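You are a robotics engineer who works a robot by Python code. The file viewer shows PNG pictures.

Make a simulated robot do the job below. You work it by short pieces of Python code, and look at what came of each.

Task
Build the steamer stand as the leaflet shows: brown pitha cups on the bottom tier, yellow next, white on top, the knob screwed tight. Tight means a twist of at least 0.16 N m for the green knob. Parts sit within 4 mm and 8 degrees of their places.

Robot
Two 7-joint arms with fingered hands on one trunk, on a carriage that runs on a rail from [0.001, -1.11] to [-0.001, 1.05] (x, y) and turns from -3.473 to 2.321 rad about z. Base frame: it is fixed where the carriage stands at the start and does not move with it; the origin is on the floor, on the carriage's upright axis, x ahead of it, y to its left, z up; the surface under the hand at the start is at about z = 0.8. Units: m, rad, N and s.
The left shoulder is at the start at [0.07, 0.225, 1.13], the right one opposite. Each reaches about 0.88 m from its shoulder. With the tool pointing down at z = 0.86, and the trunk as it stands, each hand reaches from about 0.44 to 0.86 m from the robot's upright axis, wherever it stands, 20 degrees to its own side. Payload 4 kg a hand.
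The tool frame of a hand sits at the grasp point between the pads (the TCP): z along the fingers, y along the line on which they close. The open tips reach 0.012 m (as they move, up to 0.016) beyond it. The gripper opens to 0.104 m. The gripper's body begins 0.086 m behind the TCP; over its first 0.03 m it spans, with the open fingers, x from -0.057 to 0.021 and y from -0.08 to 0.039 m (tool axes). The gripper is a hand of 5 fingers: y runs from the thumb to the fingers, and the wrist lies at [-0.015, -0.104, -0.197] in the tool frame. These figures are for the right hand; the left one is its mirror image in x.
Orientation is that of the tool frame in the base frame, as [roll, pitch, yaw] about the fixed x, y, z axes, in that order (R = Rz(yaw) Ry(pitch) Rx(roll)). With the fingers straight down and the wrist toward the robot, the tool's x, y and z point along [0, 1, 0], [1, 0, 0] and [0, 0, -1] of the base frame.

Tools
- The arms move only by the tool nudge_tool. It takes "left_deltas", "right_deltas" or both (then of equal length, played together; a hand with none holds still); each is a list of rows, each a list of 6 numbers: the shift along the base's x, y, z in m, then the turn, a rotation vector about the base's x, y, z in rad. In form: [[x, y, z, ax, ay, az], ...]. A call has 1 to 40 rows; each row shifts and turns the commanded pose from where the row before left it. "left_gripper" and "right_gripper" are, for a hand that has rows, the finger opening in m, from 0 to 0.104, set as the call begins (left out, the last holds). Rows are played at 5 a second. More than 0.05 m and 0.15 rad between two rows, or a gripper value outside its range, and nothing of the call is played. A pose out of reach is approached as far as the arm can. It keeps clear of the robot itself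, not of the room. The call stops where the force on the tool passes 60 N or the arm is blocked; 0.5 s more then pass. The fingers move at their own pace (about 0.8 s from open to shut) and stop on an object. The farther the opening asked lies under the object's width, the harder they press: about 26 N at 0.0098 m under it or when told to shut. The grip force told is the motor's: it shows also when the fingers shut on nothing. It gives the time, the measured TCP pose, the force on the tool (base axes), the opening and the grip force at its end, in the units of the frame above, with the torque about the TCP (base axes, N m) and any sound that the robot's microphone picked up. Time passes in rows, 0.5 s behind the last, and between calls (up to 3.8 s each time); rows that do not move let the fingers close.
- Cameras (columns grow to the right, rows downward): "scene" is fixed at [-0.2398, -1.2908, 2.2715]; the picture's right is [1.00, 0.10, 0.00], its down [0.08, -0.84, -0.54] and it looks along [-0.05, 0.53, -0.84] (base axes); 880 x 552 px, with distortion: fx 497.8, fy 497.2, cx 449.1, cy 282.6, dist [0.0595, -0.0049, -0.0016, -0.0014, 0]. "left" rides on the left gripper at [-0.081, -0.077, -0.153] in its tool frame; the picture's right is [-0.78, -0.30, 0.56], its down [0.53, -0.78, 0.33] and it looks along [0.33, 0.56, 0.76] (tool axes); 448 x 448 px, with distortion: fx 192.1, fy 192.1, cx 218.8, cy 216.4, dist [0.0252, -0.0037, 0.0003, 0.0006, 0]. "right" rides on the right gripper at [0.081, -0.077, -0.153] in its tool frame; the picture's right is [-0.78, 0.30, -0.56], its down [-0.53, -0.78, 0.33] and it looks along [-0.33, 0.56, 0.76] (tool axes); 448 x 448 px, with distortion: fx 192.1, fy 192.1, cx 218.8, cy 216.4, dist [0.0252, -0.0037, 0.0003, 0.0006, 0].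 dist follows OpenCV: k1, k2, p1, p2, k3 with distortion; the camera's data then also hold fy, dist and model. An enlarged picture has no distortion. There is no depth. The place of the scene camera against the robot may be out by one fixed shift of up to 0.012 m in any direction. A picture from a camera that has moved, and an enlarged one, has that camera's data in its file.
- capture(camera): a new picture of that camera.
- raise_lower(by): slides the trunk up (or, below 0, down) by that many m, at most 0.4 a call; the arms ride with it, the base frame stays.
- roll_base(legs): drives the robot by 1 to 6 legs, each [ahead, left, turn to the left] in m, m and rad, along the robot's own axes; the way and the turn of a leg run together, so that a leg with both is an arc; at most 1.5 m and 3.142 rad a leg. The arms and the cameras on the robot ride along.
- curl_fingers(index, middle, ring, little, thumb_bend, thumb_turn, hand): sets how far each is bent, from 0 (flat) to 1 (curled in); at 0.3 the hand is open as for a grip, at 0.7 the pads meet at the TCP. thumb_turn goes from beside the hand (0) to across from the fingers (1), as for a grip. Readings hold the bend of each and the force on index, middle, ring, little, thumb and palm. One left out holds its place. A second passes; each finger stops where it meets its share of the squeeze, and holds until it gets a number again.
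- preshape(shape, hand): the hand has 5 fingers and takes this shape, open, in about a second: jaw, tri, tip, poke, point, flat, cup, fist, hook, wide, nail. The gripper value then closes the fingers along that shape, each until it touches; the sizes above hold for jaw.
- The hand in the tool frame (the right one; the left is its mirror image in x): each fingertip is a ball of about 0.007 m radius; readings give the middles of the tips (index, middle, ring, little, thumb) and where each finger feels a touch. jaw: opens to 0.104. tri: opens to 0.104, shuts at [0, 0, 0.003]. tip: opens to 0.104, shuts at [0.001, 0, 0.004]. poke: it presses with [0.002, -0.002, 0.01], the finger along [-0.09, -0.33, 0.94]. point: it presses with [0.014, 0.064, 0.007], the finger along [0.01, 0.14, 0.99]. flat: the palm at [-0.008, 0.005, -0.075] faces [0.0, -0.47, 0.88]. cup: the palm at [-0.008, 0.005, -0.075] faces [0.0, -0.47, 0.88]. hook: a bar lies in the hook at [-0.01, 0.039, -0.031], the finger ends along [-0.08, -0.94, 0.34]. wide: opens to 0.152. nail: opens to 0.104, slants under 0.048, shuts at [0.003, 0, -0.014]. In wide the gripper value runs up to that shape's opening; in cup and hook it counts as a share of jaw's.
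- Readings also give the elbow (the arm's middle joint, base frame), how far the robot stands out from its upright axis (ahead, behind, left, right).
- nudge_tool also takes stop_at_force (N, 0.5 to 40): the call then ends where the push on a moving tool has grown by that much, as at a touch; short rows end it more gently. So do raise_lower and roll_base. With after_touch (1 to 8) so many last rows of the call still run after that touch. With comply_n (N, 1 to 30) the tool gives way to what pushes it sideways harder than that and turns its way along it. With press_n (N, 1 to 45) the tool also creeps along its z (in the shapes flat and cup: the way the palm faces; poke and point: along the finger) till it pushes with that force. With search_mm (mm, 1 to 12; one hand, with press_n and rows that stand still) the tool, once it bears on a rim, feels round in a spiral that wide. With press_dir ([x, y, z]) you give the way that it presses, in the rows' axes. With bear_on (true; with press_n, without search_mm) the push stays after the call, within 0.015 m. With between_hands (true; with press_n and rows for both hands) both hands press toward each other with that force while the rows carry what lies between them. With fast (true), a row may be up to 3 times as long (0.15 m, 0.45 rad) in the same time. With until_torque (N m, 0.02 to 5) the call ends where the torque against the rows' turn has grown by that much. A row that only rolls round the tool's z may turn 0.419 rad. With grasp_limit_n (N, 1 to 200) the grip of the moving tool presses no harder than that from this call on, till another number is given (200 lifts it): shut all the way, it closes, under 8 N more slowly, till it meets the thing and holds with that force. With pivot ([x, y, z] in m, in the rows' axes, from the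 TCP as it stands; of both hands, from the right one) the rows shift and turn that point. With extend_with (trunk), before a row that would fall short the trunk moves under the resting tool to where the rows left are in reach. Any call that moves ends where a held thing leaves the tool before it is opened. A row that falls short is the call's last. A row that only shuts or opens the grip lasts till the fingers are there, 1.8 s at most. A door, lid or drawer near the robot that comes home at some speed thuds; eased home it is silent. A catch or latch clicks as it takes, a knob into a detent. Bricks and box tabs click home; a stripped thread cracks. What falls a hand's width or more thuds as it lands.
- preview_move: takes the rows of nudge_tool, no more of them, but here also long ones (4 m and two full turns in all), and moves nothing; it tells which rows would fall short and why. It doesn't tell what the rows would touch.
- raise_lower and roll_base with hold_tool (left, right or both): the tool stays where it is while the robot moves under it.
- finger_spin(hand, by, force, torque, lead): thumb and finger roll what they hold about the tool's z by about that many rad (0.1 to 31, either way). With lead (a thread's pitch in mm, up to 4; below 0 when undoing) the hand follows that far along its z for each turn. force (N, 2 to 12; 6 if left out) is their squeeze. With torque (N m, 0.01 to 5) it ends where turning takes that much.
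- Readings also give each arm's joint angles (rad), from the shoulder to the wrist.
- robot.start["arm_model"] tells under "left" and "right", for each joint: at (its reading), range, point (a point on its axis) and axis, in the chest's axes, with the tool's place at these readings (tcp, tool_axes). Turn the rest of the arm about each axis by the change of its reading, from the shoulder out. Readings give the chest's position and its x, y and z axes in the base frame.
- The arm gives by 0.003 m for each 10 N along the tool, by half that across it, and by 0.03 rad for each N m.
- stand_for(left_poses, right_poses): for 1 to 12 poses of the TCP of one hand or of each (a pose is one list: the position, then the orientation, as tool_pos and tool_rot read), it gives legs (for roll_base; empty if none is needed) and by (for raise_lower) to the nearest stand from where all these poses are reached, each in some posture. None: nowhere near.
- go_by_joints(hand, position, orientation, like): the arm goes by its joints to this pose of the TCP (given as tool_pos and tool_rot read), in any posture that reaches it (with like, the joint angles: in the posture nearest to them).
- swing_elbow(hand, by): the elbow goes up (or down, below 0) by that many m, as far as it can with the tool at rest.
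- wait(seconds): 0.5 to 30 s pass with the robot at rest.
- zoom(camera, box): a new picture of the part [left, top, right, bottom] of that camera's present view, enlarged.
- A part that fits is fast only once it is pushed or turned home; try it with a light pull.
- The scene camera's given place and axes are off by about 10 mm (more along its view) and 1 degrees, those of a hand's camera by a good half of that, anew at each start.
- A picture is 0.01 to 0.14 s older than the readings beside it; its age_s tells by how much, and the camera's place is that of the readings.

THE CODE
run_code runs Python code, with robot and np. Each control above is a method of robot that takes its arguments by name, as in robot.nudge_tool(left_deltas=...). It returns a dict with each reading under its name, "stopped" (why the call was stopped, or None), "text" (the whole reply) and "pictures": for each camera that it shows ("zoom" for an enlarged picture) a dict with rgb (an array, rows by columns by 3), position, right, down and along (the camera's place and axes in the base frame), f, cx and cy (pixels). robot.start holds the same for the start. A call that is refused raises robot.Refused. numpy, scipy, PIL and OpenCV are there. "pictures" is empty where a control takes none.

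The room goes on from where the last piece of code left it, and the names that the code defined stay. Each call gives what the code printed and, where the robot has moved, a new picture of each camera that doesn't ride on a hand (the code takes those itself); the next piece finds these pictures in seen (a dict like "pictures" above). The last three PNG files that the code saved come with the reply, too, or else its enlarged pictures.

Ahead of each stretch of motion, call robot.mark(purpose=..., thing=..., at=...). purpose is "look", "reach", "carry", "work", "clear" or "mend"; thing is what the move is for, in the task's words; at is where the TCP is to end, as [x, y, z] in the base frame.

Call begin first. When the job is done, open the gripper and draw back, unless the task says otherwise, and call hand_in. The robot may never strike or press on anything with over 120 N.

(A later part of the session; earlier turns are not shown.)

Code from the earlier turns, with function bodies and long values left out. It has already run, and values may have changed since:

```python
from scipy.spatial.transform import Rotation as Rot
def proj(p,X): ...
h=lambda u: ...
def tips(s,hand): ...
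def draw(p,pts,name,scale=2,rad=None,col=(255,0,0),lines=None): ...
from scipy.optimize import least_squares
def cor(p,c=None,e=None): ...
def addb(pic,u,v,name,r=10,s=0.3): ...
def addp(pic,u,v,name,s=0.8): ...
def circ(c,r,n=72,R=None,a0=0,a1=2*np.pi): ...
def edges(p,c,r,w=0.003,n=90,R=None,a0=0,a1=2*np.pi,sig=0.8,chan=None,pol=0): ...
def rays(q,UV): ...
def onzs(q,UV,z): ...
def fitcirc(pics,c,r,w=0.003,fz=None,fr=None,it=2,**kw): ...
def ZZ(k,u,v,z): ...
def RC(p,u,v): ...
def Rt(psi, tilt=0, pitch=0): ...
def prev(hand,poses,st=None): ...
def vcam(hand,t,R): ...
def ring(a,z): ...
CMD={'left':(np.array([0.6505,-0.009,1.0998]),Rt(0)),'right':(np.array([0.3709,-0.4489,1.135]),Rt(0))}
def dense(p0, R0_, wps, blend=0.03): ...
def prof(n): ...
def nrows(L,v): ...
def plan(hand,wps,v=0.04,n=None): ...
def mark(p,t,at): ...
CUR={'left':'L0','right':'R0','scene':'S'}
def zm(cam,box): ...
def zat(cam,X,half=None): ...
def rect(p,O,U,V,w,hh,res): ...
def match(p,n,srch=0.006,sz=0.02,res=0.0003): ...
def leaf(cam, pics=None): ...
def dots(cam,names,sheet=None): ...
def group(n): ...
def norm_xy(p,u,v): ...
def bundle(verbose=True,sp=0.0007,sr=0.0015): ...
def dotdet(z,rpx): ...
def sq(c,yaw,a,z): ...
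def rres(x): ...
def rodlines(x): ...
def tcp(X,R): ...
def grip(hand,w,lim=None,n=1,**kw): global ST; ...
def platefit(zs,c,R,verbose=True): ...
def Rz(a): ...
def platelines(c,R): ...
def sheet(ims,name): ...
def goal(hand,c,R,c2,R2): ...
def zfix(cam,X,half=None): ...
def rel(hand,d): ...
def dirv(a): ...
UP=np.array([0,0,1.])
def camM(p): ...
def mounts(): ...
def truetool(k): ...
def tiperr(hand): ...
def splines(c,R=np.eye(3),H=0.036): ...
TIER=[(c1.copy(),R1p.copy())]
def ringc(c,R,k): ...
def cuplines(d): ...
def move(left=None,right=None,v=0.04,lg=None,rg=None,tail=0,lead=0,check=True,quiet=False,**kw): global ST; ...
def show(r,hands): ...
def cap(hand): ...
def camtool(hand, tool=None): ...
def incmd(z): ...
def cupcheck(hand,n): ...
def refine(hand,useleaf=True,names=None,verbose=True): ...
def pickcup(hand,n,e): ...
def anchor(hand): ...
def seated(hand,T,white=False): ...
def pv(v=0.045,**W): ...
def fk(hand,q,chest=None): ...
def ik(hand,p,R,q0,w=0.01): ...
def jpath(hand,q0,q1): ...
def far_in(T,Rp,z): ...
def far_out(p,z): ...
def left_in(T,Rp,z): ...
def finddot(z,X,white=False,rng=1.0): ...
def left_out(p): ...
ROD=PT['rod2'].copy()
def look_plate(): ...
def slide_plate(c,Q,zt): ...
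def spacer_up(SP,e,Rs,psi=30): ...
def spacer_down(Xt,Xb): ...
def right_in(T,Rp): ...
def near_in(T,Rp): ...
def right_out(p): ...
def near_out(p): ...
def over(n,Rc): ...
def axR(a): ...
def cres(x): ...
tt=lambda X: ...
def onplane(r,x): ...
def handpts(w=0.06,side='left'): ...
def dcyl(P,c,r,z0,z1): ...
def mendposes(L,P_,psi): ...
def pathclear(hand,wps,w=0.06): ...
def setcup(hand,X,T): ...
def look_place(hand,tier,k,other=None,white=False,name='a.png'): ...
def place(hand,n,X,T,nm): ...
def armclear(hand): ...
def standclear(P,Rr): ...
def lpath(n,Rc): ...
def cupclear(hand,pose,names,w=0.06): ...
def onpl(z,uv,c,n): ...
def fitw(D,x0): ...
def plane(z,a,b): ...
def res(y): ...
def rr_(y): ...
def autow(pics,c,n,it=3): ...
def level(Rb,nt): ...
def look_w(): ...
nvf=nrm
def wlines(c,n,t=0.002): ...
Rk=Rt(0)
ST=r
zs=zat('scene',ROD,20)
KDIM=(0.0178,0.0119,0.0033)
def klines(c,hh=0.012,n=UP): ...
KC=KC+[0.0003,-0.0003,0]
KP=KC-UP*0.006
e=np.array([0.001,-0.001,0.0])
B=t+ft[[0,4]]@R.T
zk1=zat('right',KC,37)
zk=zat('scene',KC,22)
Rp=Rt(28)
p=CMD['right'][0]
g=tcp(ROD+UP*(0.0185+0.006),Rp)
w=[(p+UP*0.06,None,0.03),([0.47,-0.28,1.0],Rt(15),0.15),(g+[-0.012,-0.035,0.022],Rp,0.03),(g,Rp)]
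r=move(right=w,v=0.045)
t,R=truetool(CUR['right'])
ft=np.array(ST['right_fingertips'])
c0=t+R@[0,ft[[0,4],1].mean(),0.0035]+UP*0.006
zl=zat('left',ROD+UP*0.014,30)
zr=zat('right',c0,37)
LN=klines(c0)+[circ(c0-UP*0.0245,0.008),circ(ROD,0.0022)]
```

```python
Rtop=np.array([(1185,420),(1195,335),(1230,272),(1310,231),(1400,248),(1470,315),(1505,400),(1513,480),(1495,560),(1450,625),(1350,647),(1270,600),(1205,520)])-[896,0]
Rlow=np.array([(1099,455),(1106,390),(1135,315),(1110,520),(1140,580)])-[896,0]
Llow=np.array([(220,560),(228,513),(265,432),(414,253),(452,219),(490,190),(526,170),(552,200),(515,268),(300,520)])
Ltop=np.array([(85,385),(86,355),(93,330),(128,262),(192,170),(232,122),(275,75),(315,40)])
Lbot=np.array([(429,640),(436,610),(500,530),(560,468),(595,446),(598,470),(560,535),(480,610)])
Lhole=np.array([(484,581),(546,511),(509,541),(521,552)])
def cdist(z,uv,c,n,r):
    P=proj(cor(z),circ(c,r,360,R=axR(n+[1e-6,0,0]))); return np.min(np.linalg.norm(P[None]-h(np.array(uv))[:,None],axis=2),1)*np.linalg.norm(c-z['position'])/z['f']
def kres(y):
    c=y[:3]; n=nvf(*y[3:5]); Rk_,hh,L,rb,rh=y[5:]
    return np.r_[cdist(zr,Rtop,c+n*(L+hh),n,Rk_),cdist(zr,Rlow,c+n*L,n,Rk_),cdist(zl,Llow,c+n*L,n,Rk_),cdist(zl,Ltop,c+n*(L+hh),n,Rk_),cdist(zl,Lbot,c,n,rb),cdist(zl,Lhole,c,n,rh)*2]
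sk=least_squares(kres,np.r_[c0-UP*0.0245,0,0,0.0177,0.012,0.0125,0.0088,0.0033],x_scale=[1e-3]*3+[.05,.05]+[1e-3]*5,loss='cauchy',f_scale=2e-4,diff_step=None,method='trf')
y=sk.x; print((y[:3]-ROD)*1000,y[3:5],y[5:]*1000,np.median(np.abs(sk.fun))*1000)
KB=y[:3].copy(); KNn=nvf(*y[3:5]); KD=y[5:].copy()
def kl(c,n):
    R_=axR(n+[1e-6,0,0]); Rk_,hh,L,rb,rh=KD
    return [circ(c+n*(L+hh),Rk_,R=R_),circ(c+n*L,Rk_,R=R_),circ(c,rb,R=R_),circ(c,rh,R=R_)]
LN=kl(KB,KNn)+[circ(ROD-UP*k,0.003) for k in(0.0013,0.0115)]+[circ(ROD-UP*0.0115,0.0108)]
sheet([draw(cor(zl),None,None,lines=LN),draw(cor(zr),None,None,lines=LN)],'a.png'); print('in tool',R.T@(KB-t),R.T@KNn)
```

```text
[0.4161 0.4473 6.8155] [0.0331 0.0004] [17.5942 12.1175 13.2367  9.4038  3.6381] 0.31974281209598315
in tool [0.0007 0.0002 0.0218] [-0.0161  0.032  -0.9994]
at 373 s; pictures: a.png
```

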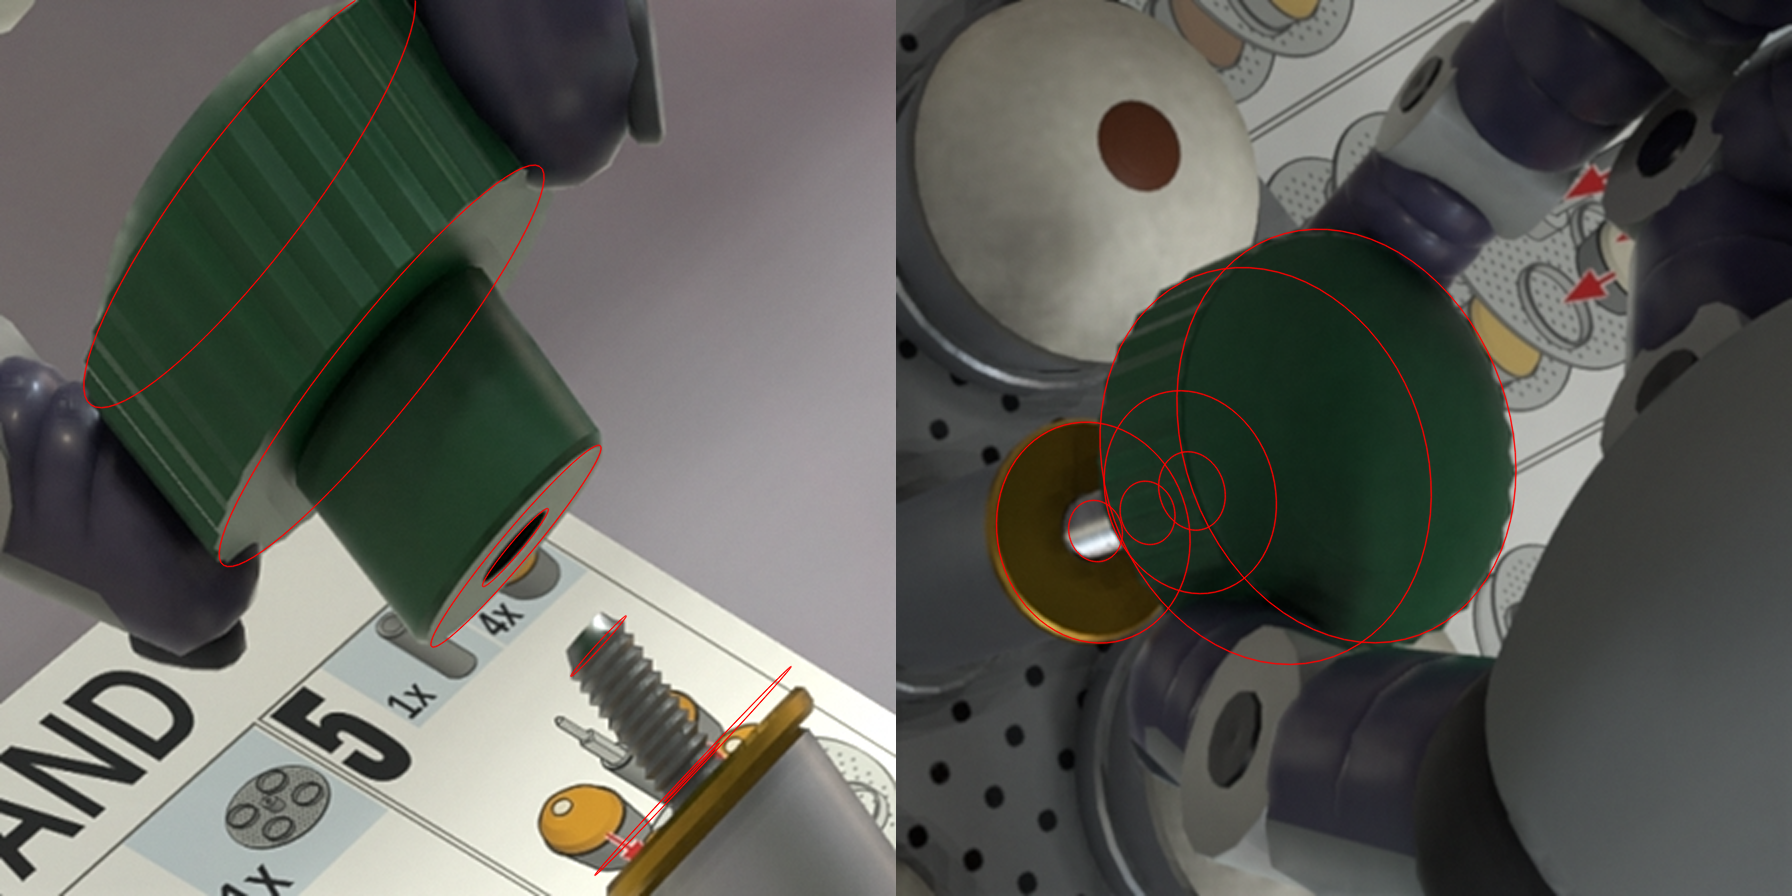

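```python
anchor('right'); Dq=Rot.from_rotvec([0,-0.022,0]).as_matrix()
p,Q=CMD['right']; b1=np.r_[ROD[:2],KB[2]-0.003]
g1=b1+Dq@(p-KB); Q1=Dq@Q
mark('carry','green knob',g1-UP*0.006)
r=move(right=[(g1,Q1,0.001),(g1-UP*0.013,Q1)],v=0.0025,stop_at_force=2.5)
cap('right'); refine('right'); t,R=truetool(CUR['right'])
zl=zfix('left',ROD+UP*0.006,30); zr=zat('right',ROD+UP*0.02,37)
LN=[circ(ROD-UP*k,0.003) for k in(0.0013,0.0122)]+[circ(ROD-UP*0.0122,0.0108)]+kl(t+R@[0.0007,0.0002,0.0218],R@[-0.0161,0.032,-0.9994])
print((t+R@[0.0007,0.0002,0.0218]-ROD)*1000)
sheet([draw(cor(zl),None,None,lines=LN),draw(cor(zr),None,None,lines=LN),draw(cor(zl),None,None),draw(cor(zr),None,None)],'a.png')
```

```text
STOPPED: stopped in row 11 (right hand): the force on the tool changed by as much as was asked; the commanded pose now lies on the row's line, as far along as the tool got
right [0.5834 0.1263 1.0047] err [ 0.7 -0.3 -0. ] F [0.3, 0.5, -2.5] T [0.02, -0.01, 0.05] open 0.0293 grip 9.8 [8.9, 0.1, 0.0, 0.0, 8.8, 0.0] elbow [0.4063, -0.2427, 1.1777]
R52 8 [] true-cmd [ 0.6  0.4 -0. ] [ 0.002  0.007 -0.001]
[ 0.3602  0.4461 -8.4595]
at 376 s; pictures: scene, a.png
```

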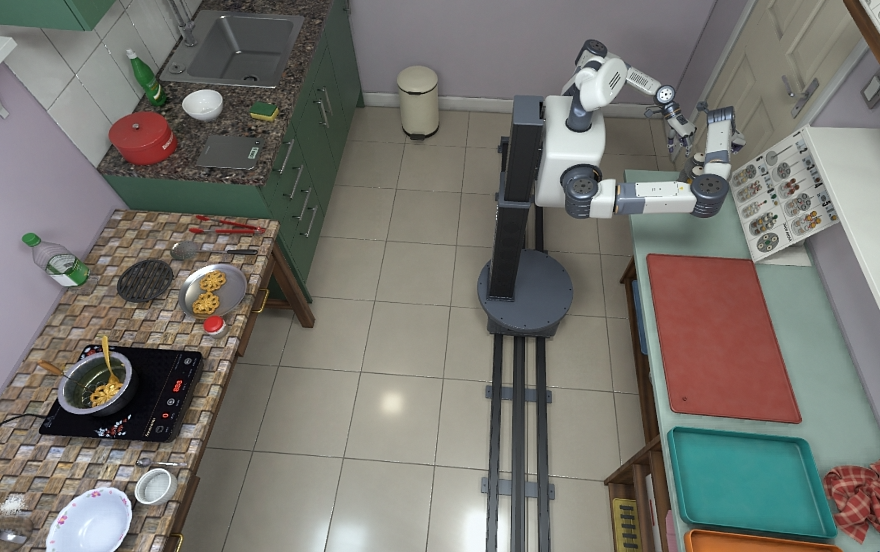

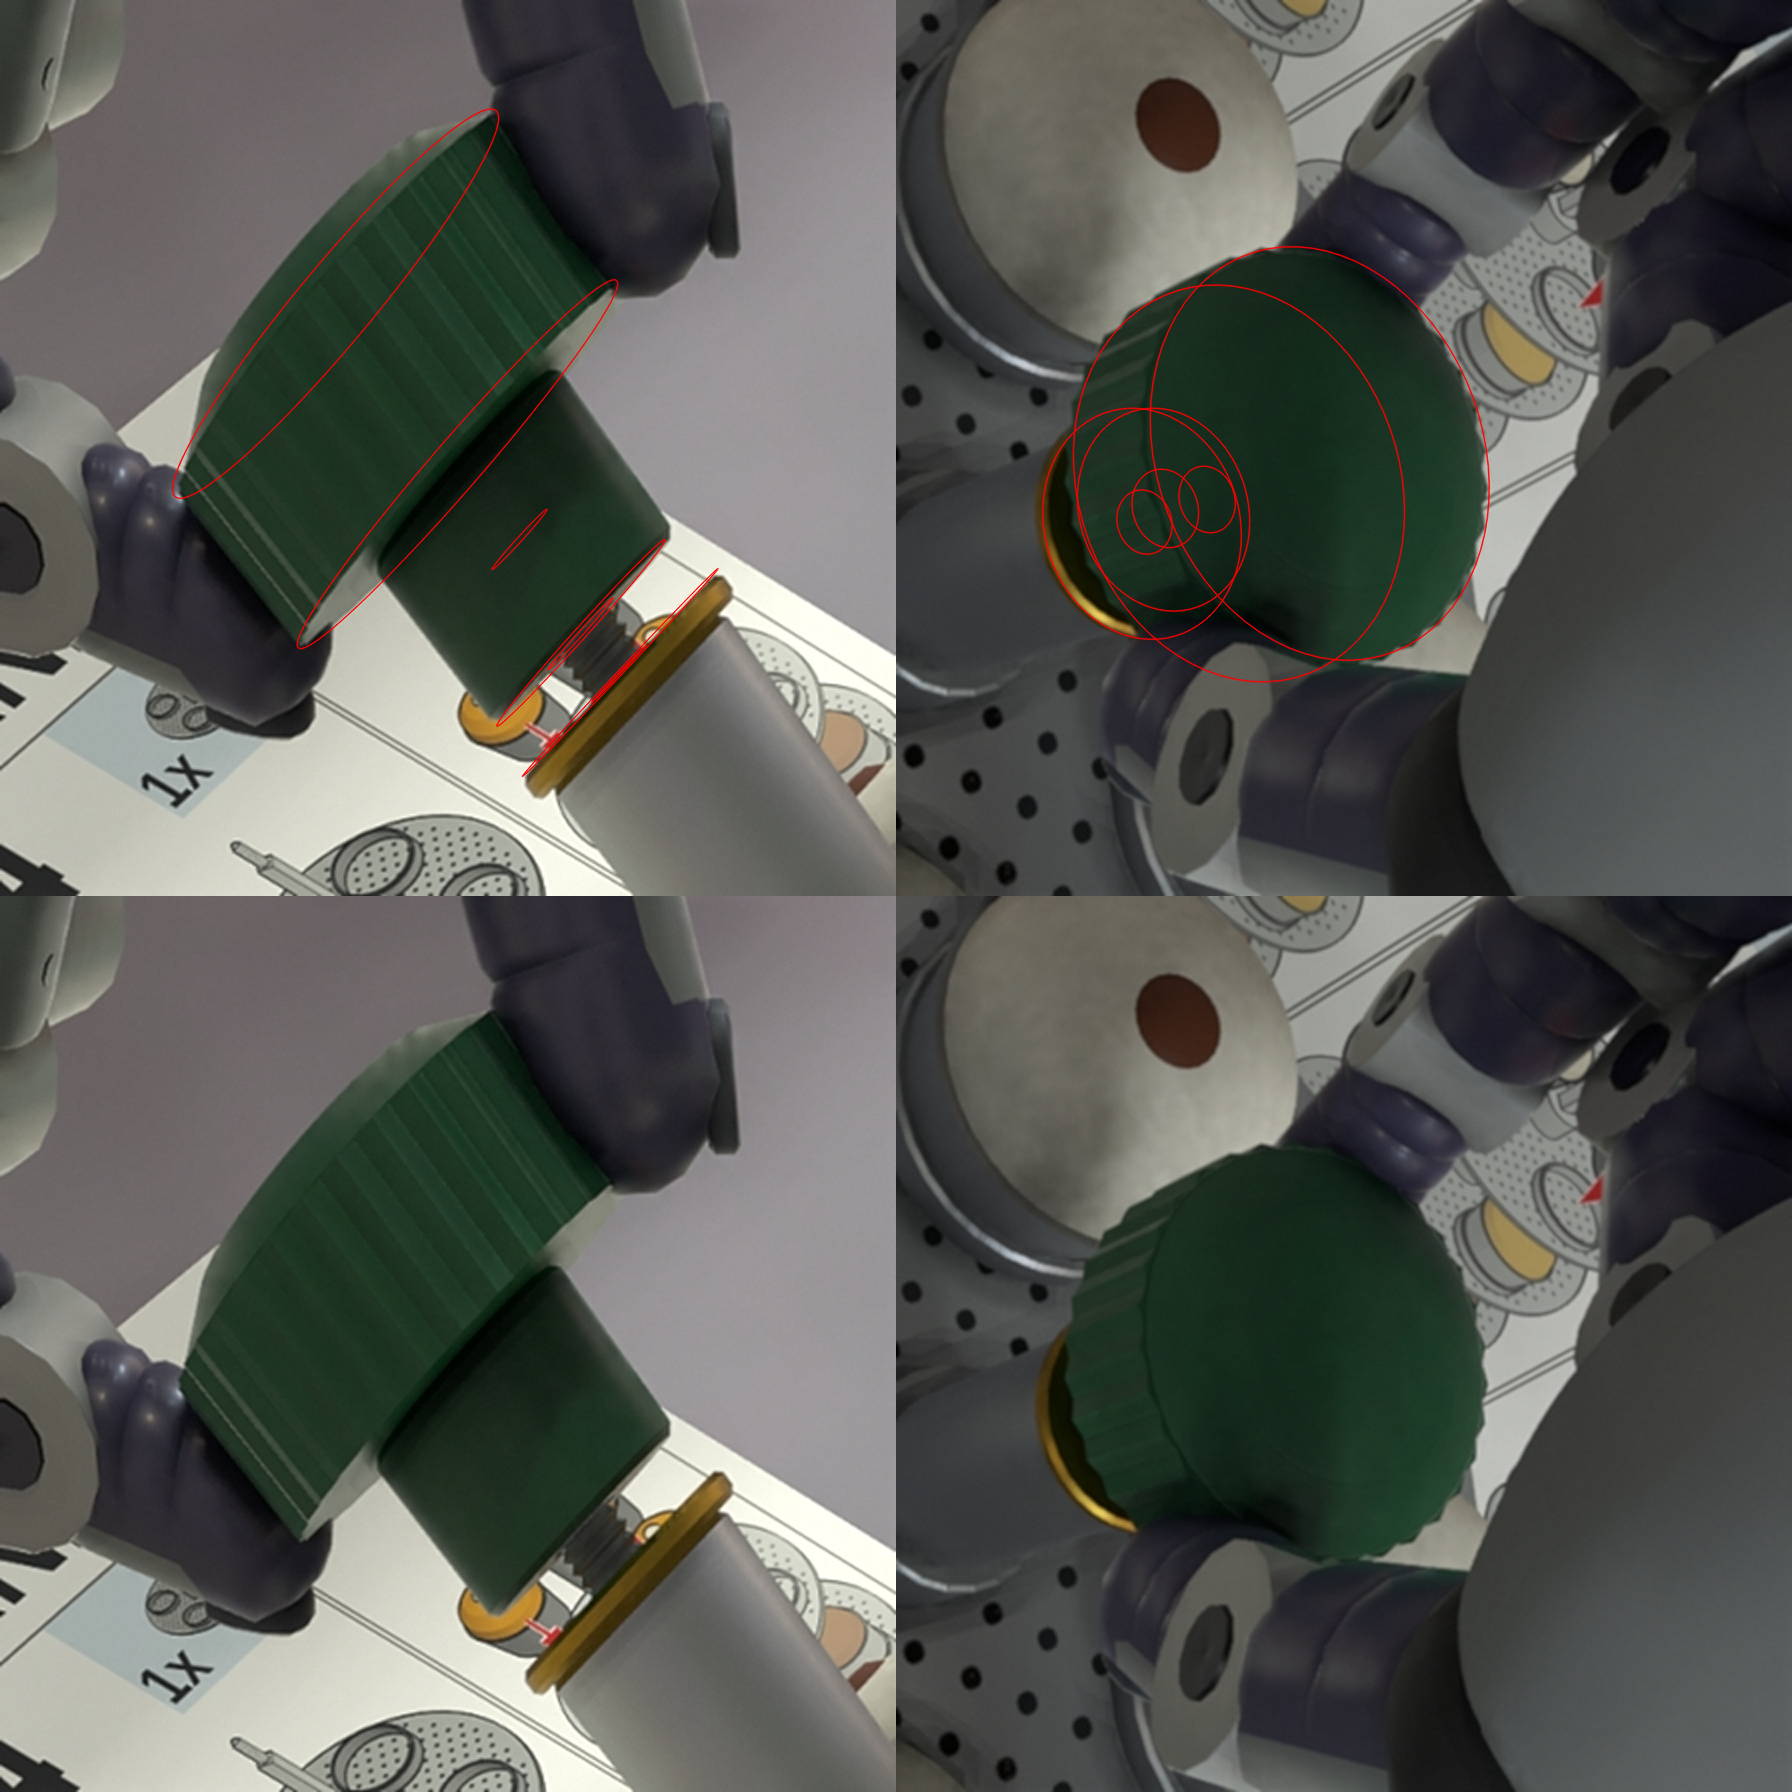

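```python
mark('work','green knob',CMD['right'][0]-UP*0.0037)
r=robot.finger_spin(hand='right',by=6.28,force=6,torque=0.12,lead=1.0); ST=r
print('\n'.join(l for l in r['text'].split('\n') if not l.startswith('left')))
cap('right'); refine('right'); t,R=truetool(CUR['right'])
zl=zfix('left',ROD+UP*0.006,30); zl2=zfix('left',ROD-UP*0.01,16); zr=zat('right',ROD+UP*0.02,37)
LN=[circ(ROD-UP*k,0.0094) for k in(0.0085,0.0095,0.0105,0.0122)]
sheet([draw(cor(zl),None,None),draw(cor(zr),None,None),draw(cor(zl2),None,None,lines=LN),draw(cor(zl2),None,None)],'a.png')
```

```text
clock: 394.3
right_tool_pos: [0.583, 0.1244, 1.0034]
right_tool_rot: [3.119, 0.01, 2.059]
right_force: [-0.1, -0.4, 0.6]
right_torque: [-0.01, 0.02, 0.02]
right_opening: 0.0376
right_finger_force: 0.1
right_shape: tip
right_bend: [0.56, 0.96, 0.98, 0.99, 0.58, 1.0]
right_finger forces: [0.0, 0.0, 0.0, 0.0, 0.1, 0.1]
right_fingertips: [[0.0069, 0.0248, 0.003], [-0.0079, -0.0035, -0.0513], [-0.0248, -0.0062, -0.0589], [-0.0364, -0.0063, -0.0665], [-0.0064, -0.026, 0.0029]]
right_joint angles: [1.726, 0.117, -1.553, 1.468, 1.185, -1.208, 0.953]
right_elbow: [0.4037, -0.2456, 1.1789]
trunk travel left (down, up): [-0.622, 0.318]
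robot x, y, heading: [0.0004, 0.0045, 0.001]
stands out: [0.633, 0.228, 1.27, 1.33]
chest position: [-0.0004, -0.0008, 1.1271]
chest axes: [[1.0, 0.0, 0.0], [0.0, 1.0, 0.0], [0.0, 0.0, 1.0]]
fingers rolled: 6.266
strokes: 9
R53 7 [] true-cmd [ 0.7 -0.6 -1.2] [ 0.003 -0.002 -0.   ]
at 394 s; pictures: scene, a.png
```

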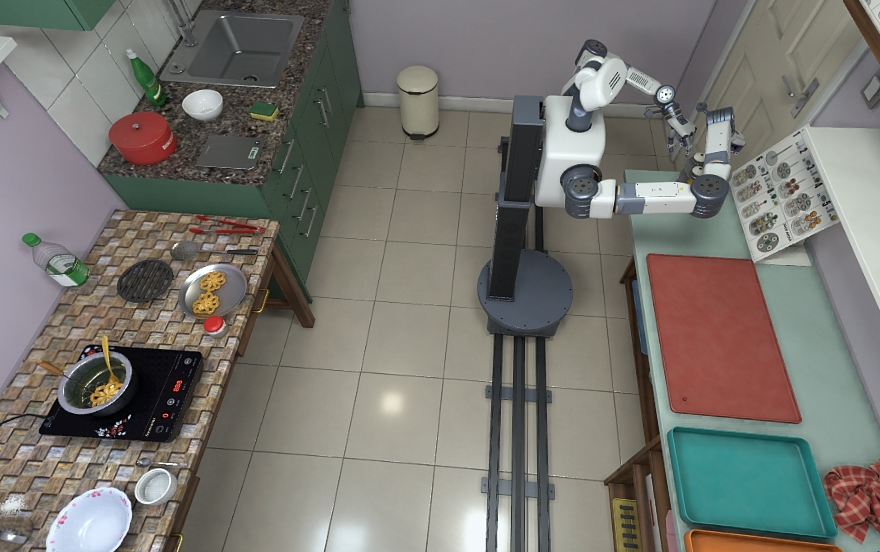

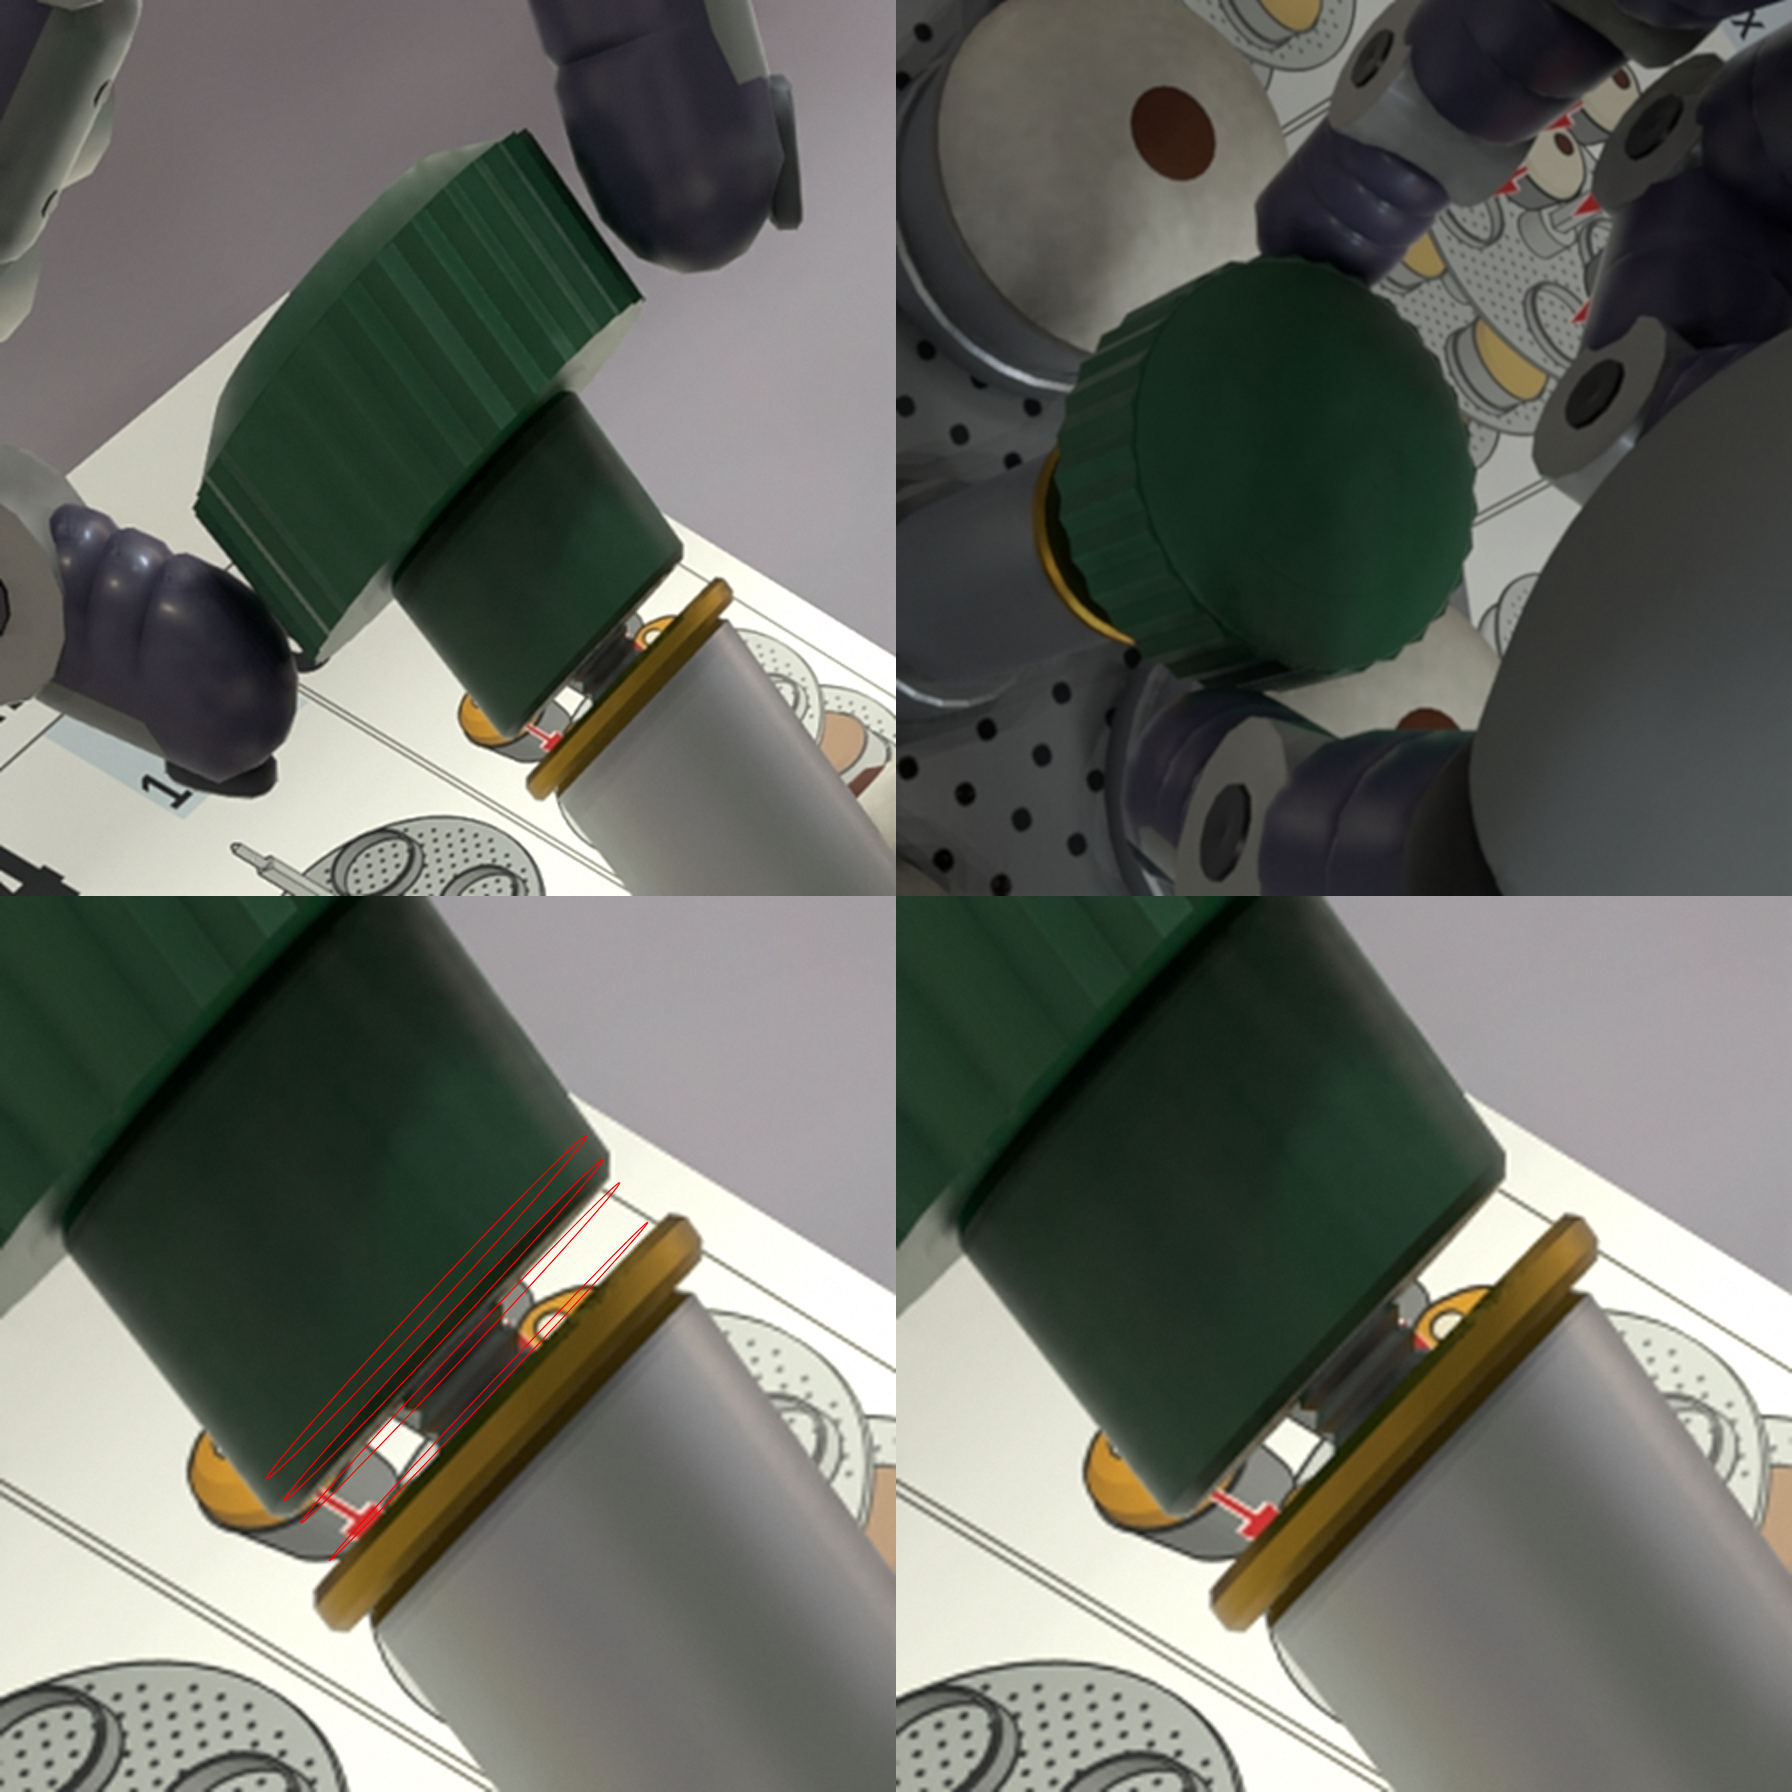

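```python
def spin(**k):
    global ST
    r=robot.finger_spin(hand='right',**k); ST=r
    print('\n'.join(l for l in r['text'].split('\n') if not l.startswith(('left','chest','trunk','robot x','stands','right_bend','right_elbow','right_shape')))); print('stopped:',r.get('stopped'))
    return r
def gaplook():
    cap('right'); refine('right')
    zl2=zfix('left',ROD-UP*0.01,16); zl=zfix('left',TIER[2][0]+UP*0.03,70)
    zp=zat('right',TIER[2][0],80); c_,Q_=platefit([zp],TIER[2][0],Rz(PY[0])); PY[0]=np.degrees(np.arctan2(Q_[1,0],Q_[0,0]))
    LN=[circ(ROD-UP*k,0.0094) for k in(0.0099,0.011,0.0122)]
    sheet([draw(cor(zl),None,None),draw(cor(zp),None,None),draw(cor(zl2),None,None,lines=LN),draw(cor(zl2),None,None)],'a.png')
PY=[32.0]
r=spin(by=8.5,force=6,torque=0.12,lead=1.3); gaplook()
```

```text
clock: 420.9
right_tool_pos: [0.5841, 0.1263, 1.0027]
right_tool_rot: [3.12, 0.01, 2.057]
right_force: [-0.5, -0.5, 0.9]
right_mean force: [-0.1, -0.41, 0.12]
right_torque: [0.01, -0.01, 0.04]
right_opening: 0.037
right_finger_force: 0.1
right_finger forces: [0.1, 0.0, 0.0, 0.0, 0.0, 0.1]
right_fingertips: [[0.008, 0.0272, 0.0033], [-0.0092, -0.0031, -0.0477], [-0.0249, -0.0056, -0.0553], [-0.0358, -0.0062, -0.0613], [-0.0081, -0.0253, 0.0033]]
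right_joint angles: [1.723, 0.117, -1.555, 1.468, 1.182, -1.204, 0.953]
fingers rolled: 8.465
strokes: 12
stopped: None
R54 7 [] true-cmd [ 1.2 -0.2 -2.8] [ 0.003 -0.002 -0.001]
plate [0.5835 0.1282 0.9275] normal [ 0.0015 -0.0002  1.    ] yaw 31.74 n [118] med px 0.03
at 421 s; pictures: scene, a.png
```

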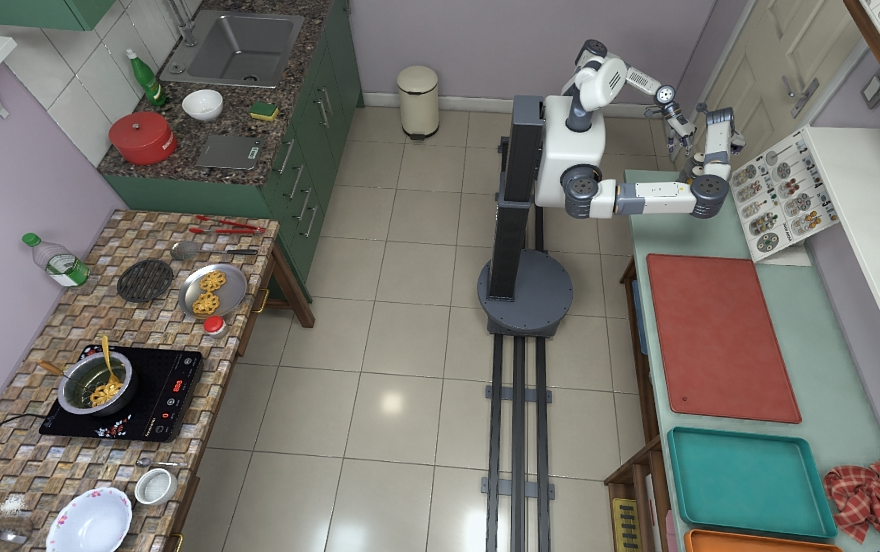

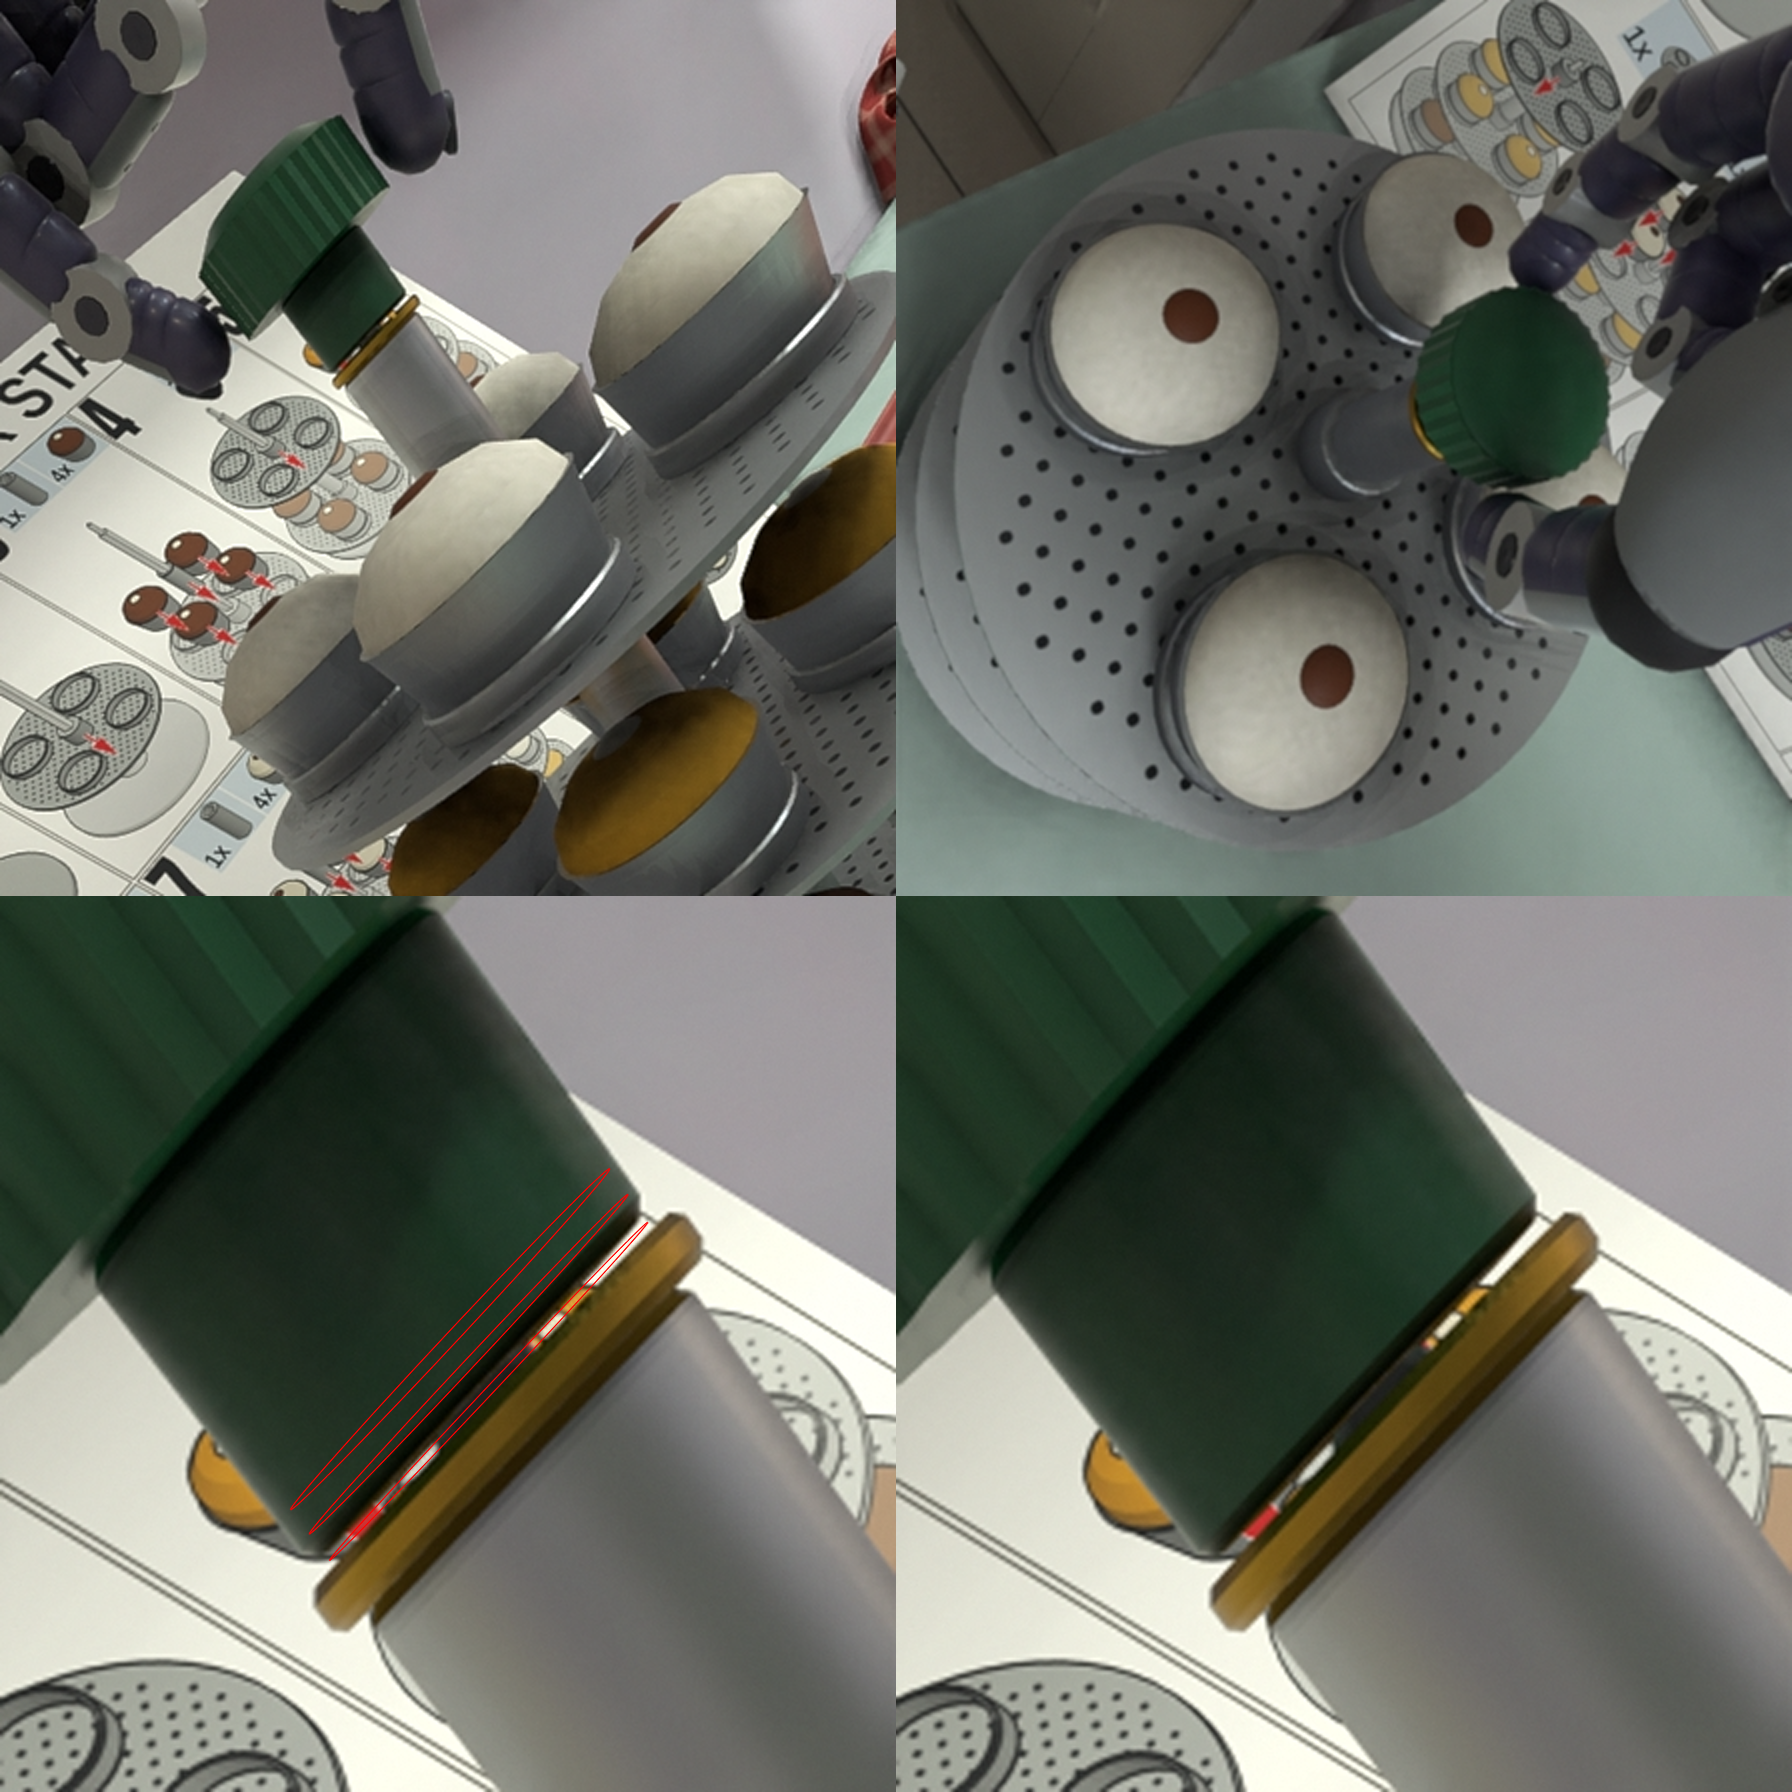

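```python
r=spin(by=3.5,force=6,torque=0.10,lead=1.35); gaplook()
```

```text
clock: 436.0
right_tool_pos: [0.5841, 0.1261, 1.0024]
right_tool_rot: [3.12, 0.01, 2.057]
right_force: [-0.3, -0.8, -0.3]
right_mean force: [-0.7, -0.79, 0.11]
right_torque: [-0.01, -0.02, 0.03]
right_opening: 0.0354
right_finger_force: 0.1
right_finger forces: [0.0, 0.0, 0.0, 0.1, 0.0, 0.0]
right_fingertips: [[0.0049, 0.0258, 0.0039], [-0.009, -0.0025, -0.0516], [-0.0244, -0.0075, -0.0589], [-0.0372, -0.0069, -0.0649], [-0.0057, -0.0259, 0.0043]]
right_joint angles: [1.723, 0.119, -1.555, 1.468, 1.182, -1.204, 0.955]
fingers rolled: 3.491
strokes: 6
stopped: None
R55 8 [] true-cmd [ 1.2 -0.5 -3.1] [ 0.003 -0.002 -0.001]
plate [0.5835 0.1281 0.9274] normal [ 0.0013 -0.0003  1.    ] yaw 31.47 n [117] med px 0.02
at 436 s; pictures: scene, a.png
```

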